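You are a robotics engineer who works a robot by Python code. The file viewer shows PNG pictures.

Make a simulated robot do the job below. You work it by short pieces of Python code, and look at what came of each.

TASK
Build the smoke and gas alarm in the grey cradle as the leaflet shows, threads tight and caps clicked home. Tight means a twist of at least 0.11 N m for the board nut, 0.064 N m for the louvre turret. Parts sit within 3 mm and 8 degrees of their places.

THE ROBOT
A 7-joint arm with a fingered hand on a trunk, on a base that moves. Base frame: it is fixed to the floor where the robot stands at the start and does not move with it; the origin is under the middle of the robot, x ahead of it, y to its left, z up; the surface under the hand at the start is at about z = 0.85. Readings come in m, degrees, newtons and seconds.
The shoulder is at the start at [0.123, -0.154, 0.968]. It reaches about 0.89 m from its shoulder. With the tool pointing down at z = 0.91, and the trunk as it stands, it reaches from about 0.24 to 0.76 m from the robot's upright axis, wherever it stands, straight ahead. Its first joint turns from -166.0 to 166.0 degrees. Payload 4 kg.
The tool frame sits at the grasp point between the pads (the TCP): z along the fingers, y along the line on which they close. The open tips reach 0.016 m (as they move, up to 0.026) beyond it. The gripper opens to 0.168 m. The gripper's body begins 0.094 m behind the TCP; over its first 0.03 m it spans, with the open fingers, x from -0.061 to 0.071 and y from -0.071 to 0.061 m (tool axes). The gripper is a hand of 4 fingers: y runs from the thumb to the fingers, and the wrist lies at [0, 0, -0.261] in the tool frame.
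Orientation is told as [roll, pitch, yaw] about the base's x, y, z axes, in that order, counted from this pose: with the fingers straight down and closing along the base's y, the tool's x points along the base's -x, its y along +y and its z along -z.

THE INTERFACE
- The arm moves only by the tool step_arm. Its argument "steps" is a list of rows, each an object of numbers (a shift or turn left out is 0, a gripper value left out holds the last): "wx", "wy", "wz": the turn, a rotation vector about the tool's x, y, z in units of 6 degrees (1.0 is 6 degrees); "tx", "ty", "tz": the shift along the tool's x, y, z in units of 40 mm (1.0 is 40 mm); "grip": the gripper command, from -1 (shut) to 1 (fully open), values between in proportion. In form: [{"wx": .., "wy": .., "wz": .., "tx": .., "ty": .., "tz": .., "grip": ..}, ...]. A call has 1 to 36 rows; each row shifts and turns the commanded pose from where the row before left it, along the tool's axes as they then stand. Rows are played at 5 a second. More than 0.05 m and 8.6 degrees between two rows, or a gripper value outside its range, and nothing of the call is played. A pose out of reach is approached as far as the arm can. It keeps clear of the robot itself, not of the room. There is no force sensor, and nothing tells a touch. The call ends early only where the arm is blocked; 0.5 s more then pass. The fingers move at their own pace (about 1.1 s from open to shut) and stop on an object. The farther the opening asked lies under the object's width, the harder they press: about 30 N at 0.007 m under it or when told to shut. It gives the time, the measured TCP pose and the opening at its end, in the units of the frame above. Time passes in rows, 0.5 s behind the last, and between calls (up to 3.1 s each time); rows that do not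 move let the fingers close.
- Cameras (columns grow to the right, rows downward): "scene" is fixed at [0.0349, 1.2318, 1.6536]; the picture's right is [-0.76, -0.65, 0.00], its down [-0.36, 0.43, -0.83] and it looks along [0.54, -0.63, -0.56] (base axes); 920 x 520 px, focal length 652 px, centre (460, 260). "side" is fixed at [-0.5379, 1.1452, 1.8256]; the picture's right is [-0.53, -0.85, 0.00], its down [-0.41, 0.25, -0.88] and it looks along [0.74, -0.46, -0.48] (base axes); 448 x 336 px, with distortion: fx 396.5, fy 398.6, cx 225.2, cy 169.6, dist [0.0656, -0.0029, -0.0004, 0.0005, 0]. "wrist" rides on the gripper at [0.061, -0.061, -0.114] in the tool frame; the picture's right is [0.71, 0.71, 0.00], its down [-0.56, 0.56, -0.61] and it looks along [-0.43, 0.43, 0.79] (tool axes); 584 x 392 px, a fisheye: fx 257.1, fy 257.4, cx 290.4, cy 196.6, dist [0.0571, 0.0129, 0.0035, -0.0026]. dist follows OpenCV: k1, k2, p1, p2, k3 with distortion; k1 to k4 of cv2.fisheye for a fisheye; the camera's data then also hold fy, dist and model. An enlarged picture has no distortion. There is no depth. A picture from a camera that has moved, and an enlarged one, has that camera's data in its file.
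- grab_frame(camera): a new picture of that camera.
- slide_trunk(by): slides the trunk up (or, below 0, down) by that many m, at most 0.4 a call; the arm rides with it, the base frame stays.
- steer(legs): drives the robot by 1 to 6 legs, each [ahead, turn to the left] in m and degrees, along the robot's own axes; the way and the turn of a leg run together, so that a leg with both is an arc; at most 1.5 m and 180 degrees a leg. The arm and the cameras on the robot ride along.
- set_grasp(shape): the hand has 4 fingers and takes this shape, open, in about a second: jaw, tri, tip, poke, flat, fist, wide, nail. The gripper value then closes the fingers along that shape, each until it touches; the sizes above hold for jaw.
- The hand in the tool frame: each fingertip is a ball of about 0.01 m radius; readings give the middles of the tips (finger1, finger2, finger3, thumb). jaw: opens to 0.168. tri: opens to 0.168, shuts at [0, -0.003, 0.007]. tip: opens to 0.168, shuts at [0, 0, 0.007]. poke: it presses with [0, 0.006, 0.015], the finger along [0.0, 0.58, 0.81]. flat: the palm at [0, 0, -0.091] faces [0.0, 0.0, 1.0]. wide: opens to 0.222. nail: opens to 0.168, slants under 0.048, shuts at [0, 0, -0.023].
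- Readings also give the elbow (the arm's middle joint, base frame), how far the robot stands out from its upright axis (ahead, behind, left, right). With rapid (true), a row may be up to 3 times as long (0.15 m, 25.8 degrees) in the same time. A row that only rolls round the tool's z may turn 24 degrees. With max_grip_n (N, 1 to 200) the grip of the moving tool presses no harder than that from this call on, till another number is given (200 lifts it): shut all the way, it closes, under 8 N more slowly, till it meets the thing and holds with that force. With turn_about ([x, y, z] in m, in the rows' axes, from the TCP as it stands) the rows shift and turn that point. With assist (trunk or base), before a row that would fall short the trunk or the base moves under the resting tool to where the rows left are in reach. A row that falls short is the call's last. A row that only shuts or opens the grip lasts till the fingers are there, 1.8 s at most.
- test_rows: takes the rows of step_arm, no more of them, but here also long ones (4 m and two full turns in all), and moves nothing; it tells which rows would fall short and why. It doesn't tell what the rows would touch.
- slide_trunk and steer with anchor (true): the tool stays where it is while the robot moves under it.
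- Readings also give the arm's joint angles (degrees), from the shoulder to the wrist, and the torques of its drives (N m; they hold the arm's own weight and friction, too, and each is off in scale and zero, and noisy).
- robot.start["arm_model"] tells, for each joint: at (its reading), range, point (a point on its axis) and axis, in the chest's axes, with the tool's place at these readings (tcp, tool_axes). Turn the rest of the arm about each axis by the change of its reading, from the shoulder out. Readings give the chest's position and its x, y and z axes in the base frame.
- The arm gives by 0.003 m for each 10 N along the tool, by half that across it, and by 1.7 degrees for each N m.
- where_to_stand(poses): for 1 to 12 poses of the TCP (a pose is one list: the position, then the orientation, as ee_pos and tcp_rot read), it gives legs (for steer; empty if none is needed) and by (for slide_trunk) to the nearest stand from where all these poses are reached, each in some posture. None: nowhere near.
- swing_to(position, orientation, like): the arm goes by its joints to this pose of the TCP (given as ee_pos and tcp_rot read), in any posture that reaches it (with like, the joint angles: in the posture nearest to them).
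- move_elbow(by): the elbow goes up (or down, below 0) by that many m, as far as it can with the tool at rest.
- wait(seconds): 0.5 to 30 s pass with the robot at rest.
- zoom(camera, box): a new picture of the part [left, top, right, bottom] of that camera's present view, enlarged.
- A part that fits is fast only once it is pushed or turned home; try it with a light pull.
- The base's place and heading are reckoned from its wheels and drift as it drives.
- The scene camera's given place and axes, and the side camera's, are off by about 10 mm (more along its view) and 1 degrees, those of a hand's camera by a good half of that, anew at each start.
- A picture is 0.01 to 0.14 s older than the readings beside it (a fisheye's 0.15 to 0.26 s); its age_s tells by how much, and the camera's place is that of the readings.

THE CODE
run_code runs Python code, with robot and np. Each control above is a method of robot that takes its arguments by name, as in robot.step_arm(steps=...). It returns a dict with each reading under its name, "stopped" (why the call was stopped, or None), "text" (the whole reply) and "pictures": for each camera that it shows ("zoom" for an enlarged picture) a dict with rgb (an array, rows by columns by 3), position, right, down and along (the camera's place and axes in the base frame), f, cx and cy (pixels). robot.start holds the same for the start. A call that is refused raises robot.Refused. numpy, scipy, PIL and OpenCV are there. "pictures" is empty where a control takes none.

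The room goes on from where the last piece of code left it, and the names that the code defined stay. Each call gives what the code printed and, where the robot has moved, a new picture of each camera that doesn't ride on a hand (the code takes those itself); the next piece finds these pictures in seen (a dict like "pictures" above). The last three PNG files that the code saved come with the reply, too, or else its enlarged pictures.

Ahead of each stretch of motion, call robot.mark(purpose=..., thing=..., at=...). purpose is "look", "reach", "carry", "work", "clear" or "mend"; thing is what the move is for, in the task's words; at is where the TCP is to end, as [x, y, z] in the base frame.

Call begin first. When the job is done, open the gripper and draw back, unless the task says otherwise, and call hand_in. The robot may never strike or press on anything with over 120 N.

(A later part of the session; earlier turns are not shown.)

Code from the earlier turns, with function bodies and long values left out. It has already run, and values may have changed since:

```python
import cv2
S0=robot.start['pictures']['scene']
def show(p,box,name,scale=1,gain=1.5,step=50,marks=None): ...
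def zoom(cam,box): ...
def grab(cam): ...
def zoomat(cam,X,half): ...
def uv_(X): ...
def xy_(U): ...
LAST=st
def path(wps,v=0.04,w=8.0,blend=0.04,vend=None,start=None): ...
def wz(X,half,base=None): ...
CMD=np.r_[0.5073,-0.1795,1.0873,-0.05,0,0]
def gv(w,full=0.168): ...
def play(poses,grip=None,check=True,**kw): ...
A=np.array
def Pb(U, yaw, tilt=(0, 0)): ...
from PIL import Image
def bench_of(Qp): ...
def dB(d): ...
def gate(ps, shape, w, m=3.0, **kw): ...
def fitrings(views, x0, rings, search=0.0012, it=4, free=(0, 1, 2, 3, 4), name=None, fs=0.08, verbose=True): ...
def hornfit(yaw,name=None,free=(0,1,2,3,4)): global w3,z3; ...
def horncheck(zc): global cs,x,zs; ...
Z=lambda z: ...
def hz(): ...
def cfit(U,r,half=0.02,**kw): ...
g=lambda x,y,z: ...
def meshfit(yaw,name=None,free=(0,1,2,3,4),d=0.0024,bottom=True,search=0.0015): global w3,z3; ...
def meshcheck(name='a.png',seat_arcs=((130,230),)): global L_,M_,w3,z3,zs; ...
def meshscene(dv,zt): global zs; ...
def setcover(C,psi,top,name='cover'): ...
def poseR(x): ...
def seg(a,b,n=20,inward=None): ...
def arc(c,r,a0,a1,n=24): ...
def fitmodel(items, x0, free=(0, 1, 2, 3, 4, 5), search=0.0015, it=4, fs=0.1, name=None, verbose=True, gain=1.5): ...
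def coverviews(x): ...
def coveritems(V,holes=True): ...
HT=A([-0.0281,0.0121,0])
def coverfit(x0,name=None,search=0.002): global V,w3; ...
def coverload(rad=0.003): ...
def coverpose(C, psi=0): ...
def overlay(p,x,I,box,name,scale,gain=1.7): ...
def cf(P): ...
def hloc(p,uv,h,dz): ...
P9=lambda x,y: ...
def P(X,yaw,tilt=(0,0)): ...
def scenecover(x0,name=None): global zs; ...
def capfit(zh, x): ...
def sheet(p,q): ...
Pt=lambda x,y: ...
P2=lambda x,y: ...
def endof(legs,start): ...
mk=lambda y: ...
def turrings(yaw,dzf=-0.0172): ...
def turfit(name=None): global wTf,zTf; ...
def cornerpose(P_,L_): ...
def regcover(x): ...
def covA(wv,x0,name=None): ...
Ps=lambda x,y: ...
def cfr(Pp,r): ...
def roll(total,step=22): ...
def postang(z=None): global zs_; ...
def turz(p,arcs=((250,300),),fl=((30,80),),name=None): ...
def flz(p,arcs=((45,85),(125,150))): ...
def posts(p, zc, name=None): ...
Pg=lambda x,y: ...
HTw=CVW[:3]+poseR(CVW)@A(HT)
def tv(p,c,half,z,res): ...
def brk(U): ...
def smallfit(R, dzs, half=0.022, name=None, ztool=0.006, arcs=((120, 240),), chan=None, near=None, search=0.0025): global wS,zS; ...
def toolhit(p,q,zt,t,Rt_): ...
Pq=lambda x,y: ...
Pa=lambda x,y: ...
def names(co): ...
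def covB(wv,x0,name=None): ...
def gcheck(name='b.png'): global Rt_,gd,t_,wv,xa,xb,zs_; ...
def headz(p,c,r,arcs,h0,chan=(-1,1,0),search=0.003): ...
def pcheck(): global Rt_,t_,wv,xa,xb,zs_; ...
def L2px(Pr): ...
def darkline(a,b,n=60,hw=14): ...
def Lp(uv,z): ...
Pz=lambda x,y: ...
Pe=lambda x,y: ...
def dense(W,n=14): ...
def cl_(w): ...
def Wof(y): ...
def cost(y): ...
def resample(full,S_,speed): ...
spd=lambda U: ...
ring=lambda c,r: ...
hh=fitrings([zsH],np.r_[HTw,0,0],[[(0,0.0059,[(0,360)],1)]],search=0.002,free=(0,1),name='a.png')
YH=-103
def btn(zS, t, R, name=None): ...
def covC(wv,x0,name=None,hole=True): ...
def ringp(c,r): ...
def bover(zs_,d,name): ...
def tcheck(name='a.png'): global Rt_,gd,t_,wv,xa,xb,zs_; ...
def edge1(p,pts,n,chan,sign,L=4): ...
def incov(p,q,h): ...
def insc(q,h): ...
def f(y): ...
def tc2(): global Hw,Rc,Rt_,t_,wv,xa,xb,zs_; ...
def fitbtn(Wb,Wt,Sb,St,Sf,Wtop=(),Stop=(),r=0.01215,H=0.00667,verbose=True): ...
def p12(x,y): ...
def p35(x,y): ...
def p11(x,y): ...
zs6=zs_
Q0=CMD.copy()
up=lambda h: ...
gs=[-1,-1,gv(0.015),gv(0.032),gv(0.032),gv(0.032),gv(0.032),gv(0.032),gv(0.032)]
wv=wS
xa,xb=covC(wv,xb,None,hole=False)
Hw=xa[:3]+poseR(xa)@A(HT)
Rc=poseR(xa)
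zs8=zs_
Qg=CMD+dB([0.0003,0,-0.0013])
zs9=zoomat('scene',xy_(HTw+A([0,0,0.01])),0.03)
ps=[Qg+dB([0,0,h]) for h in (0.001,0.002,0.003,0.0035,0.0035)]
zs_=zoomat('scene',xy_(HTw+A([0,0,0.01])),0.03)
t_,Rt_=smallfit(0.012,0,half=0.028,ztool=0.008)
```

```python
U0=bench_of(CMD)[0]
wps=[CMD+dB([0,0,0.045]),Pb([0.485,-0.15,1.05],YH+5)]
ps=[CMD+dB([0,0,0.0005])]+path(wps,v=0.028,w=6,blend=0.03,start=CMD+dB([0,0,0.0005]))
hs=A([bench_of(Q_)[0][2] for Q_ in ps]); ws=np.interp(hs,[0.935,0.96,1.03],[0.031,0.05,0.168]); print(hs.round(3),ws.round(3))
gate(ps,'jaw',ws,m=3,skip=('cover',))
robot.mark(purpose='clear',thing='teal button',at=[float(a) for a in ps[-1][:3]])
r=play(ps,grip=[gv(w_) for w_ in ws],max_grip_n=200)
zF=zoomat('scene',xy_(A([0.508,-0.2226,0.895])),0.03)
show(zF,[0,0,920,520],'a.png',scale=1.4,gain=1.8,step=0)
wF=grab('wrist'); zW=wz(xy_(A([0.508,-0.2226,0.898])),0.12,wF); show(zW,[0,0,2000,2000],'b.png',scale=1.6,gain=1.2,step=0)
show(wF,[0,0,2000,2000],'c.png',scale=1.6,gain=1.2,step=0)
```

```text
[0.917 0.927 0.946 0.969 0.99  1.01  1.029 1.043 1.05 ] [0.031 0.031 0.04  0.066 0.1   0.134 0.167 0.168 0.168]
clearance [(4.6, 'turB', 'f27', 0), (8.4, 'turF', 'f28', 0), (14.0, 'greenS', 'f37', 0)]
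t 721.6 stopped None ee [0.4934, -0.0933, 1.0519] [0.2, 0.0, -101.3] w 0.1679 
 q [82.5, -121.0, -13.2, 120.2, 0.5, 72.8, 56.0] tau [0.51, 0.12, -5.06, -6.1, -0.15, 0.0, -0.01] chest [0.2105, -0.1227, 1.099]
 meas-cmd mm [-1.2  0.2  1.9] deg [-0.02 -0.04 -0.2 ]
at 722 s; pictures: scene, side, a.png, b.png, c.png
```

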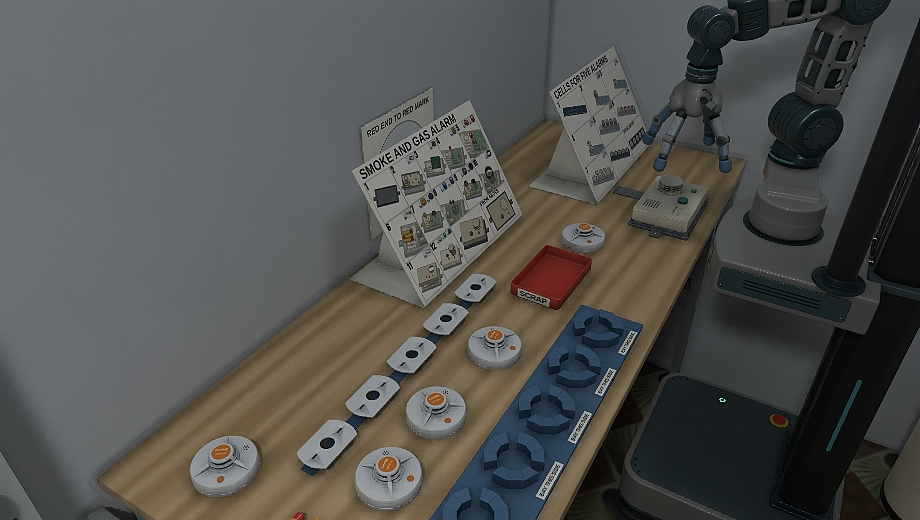

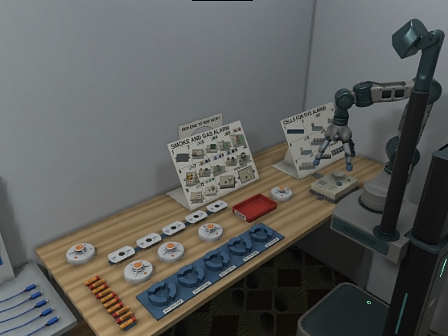

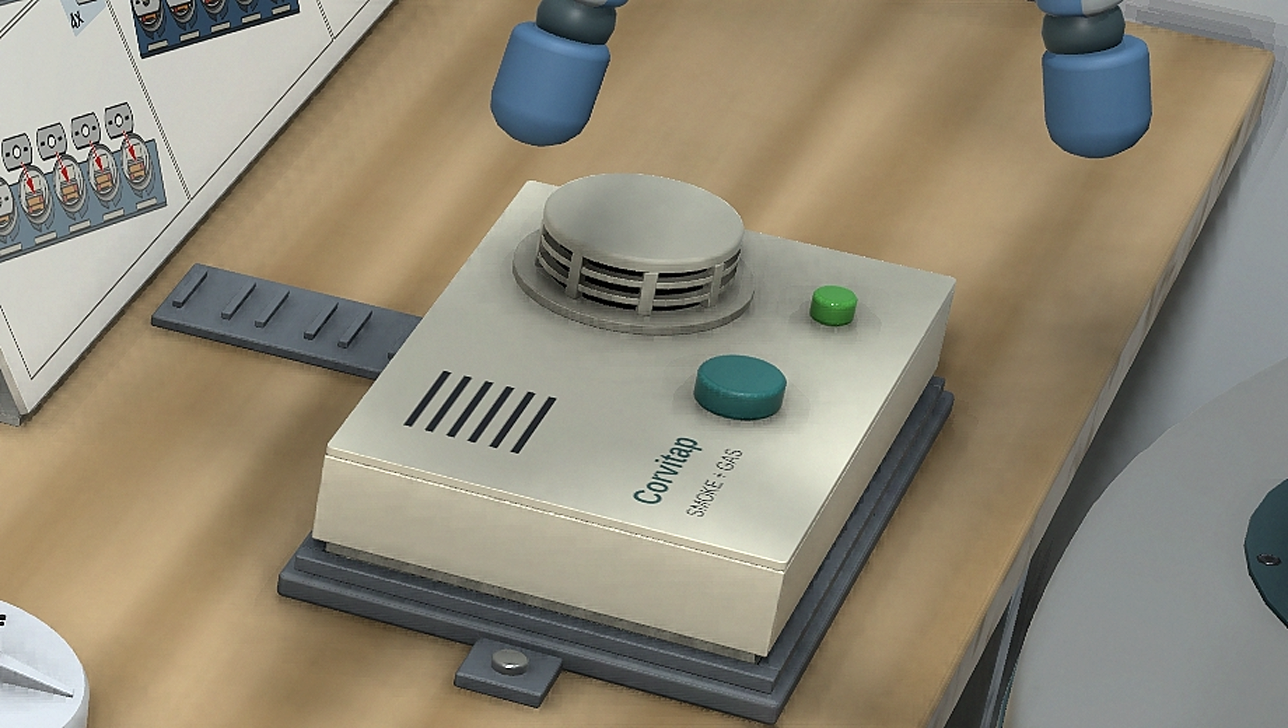

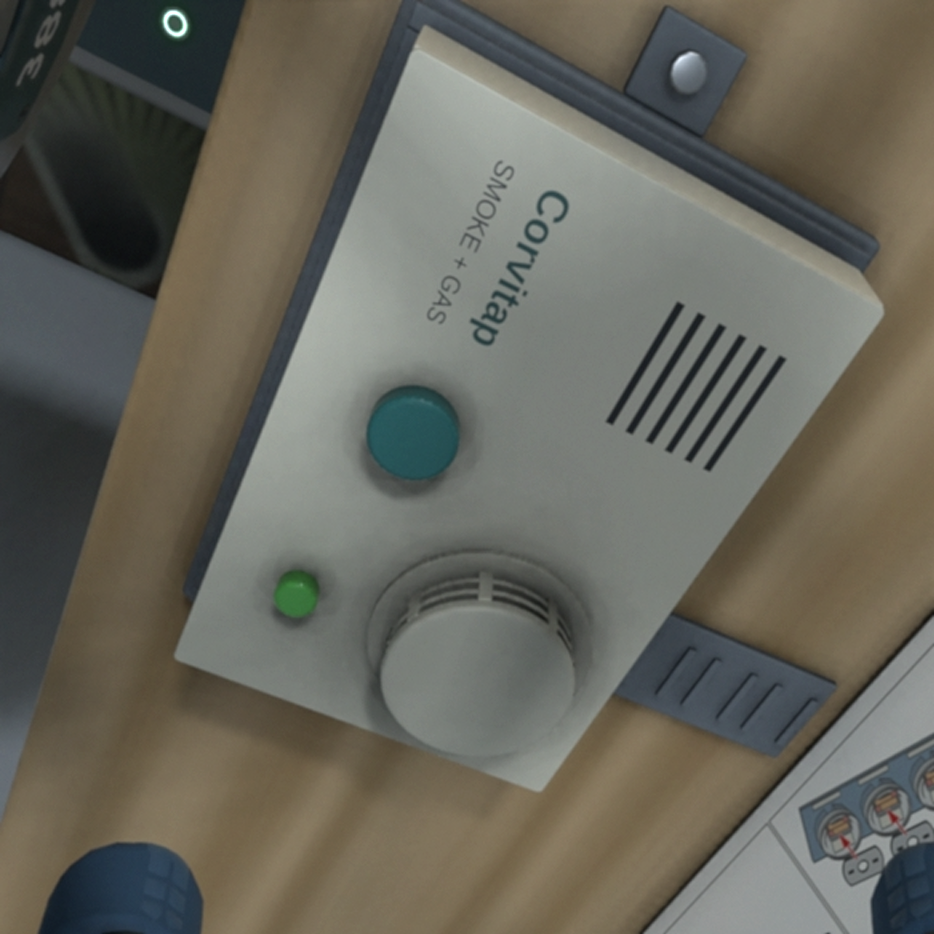

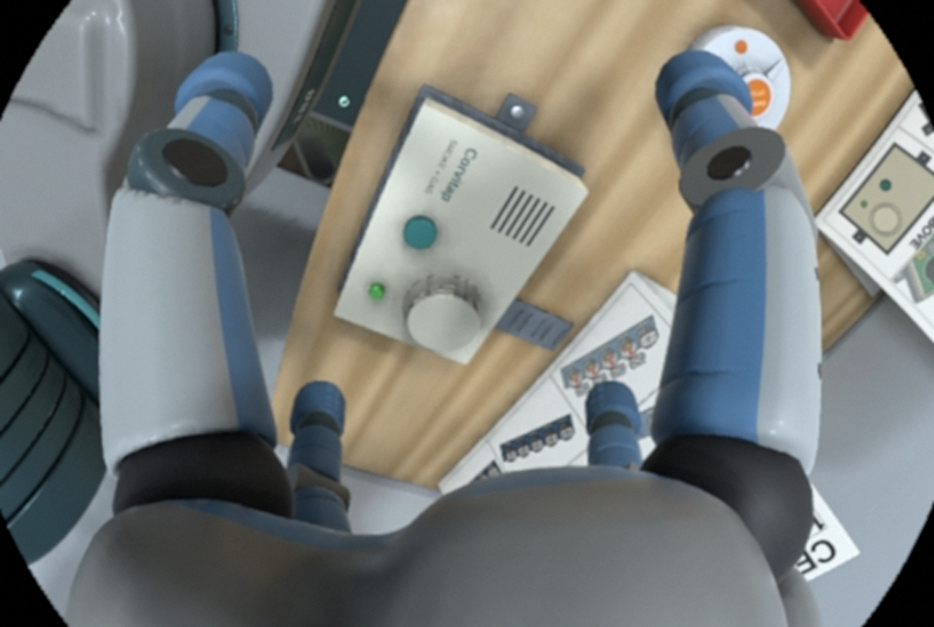

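```python
sN=grab('scene'); dN=grab('side')
a=S0['rgb'].astype(float); b=sN['rgb'].astype(float)
Image.fromarray(np.clip(np.vstack([a,b])*1.5,0,255).astype(np.uint8)).save('a.png')
df=np.abs(cv2.GaussianBlur(a/a.mean()-b/b.mean(),(3,3),0)).mean(2)
Image.fromarray(np.clip(df*500,0,255).astype(np.uint8)).save('b.png')
zl=zoom('scene',[400,165,560,305]); show(zl,[0,0,2000,2000],'c.png',scale=1.8,gain=2,step=0)
print('button underside',round((fitrings([zF],np.r_[hh[:2],0.899,0,0],[[(0,0.012,[(60,140)],1)]],search=0.002,free=(2,),verbose=False)[2]-0.898)*1000,2))
print('button top',headz(zF,hh,0.0112,[(250,310)],0.009,chan=(-1,1,0)))
```

```text
button underside 1.03
button top 9.09
at 722 s; pictures: a.png, b.png, c.png
```

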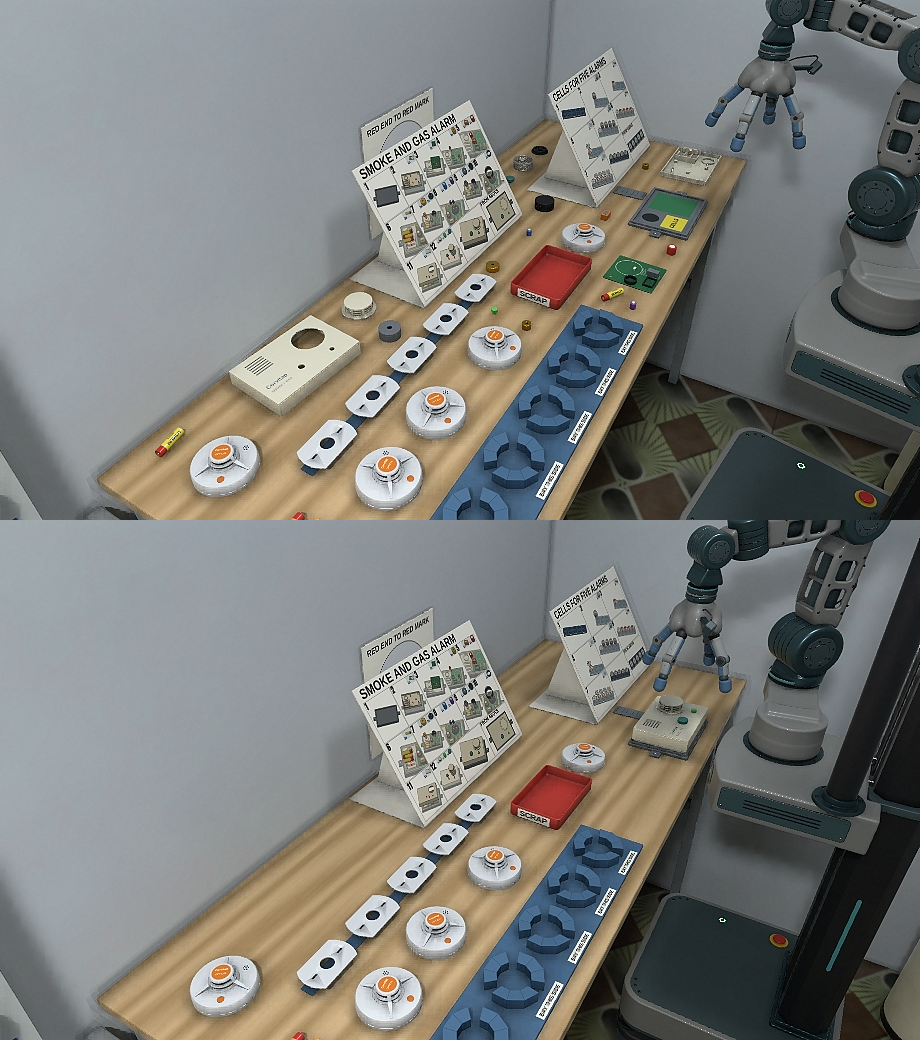

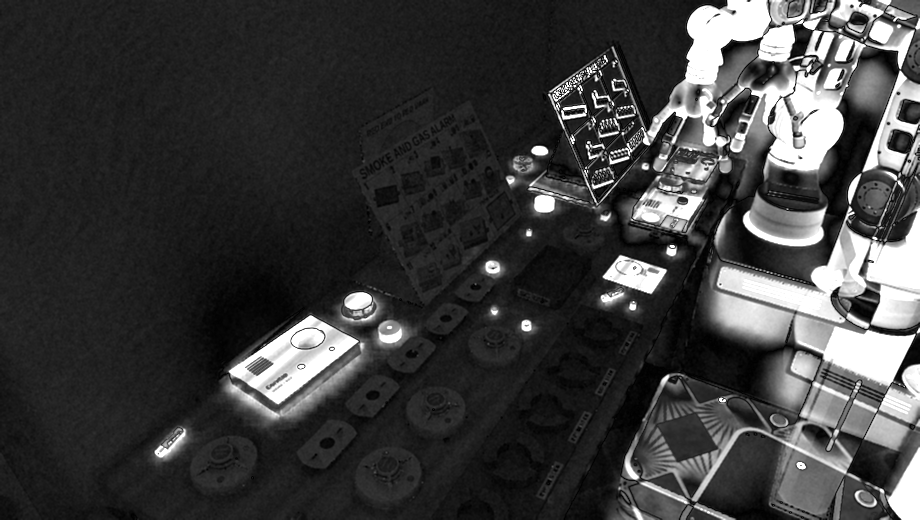

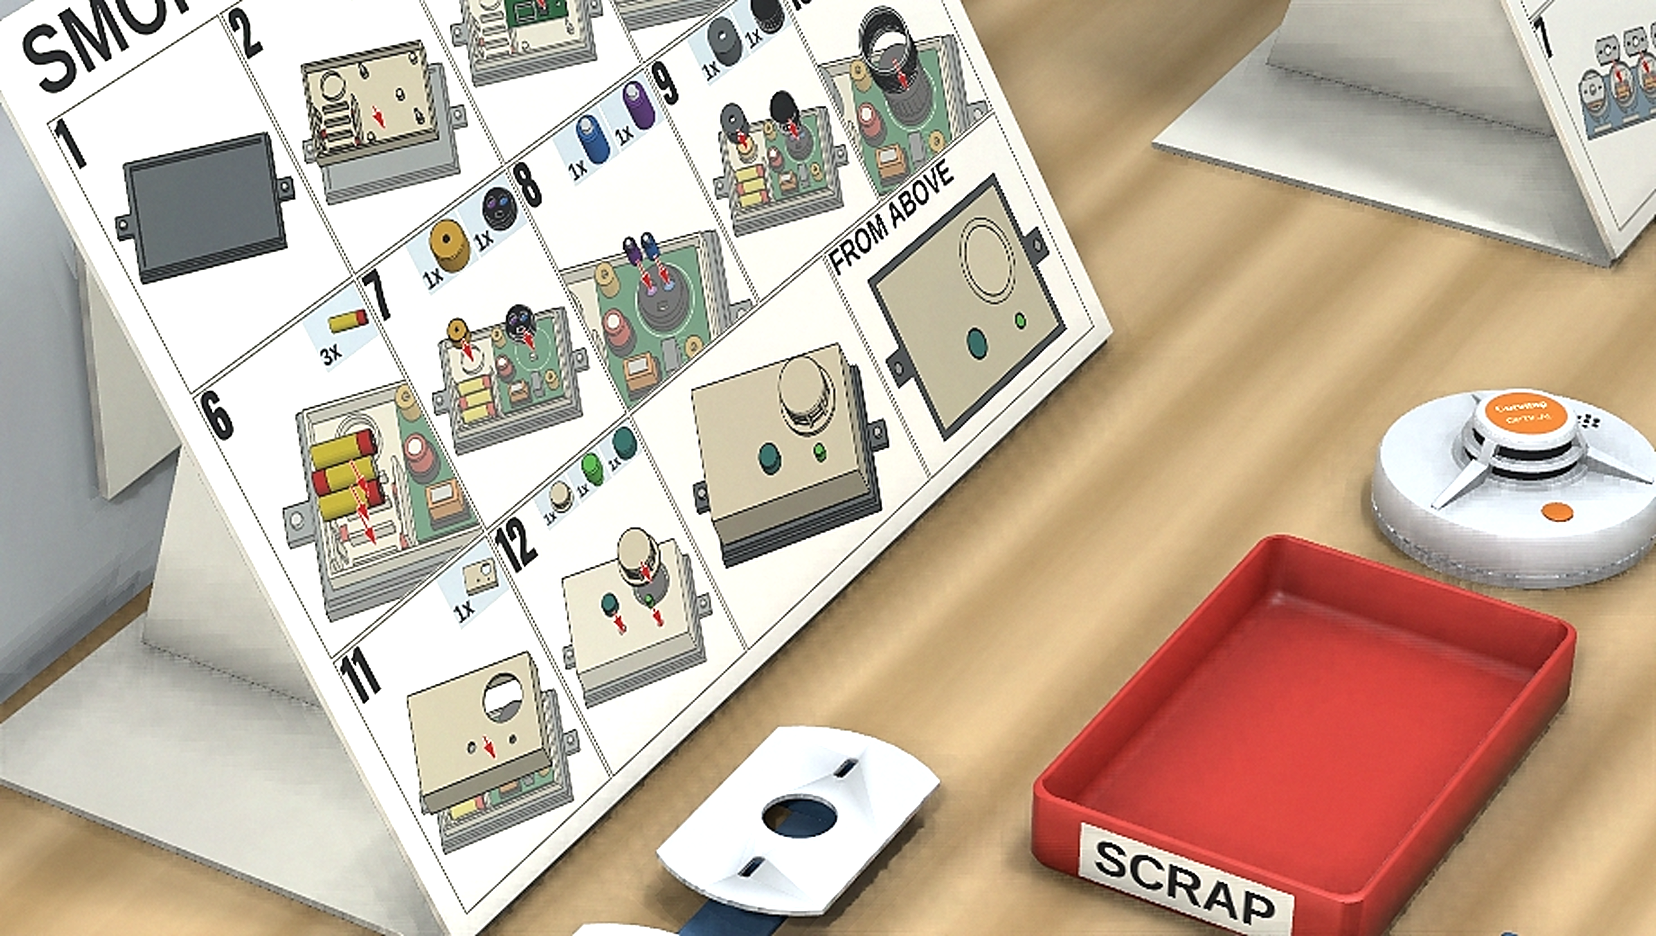

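Request:
hand_in()

```text
Handed in.
```

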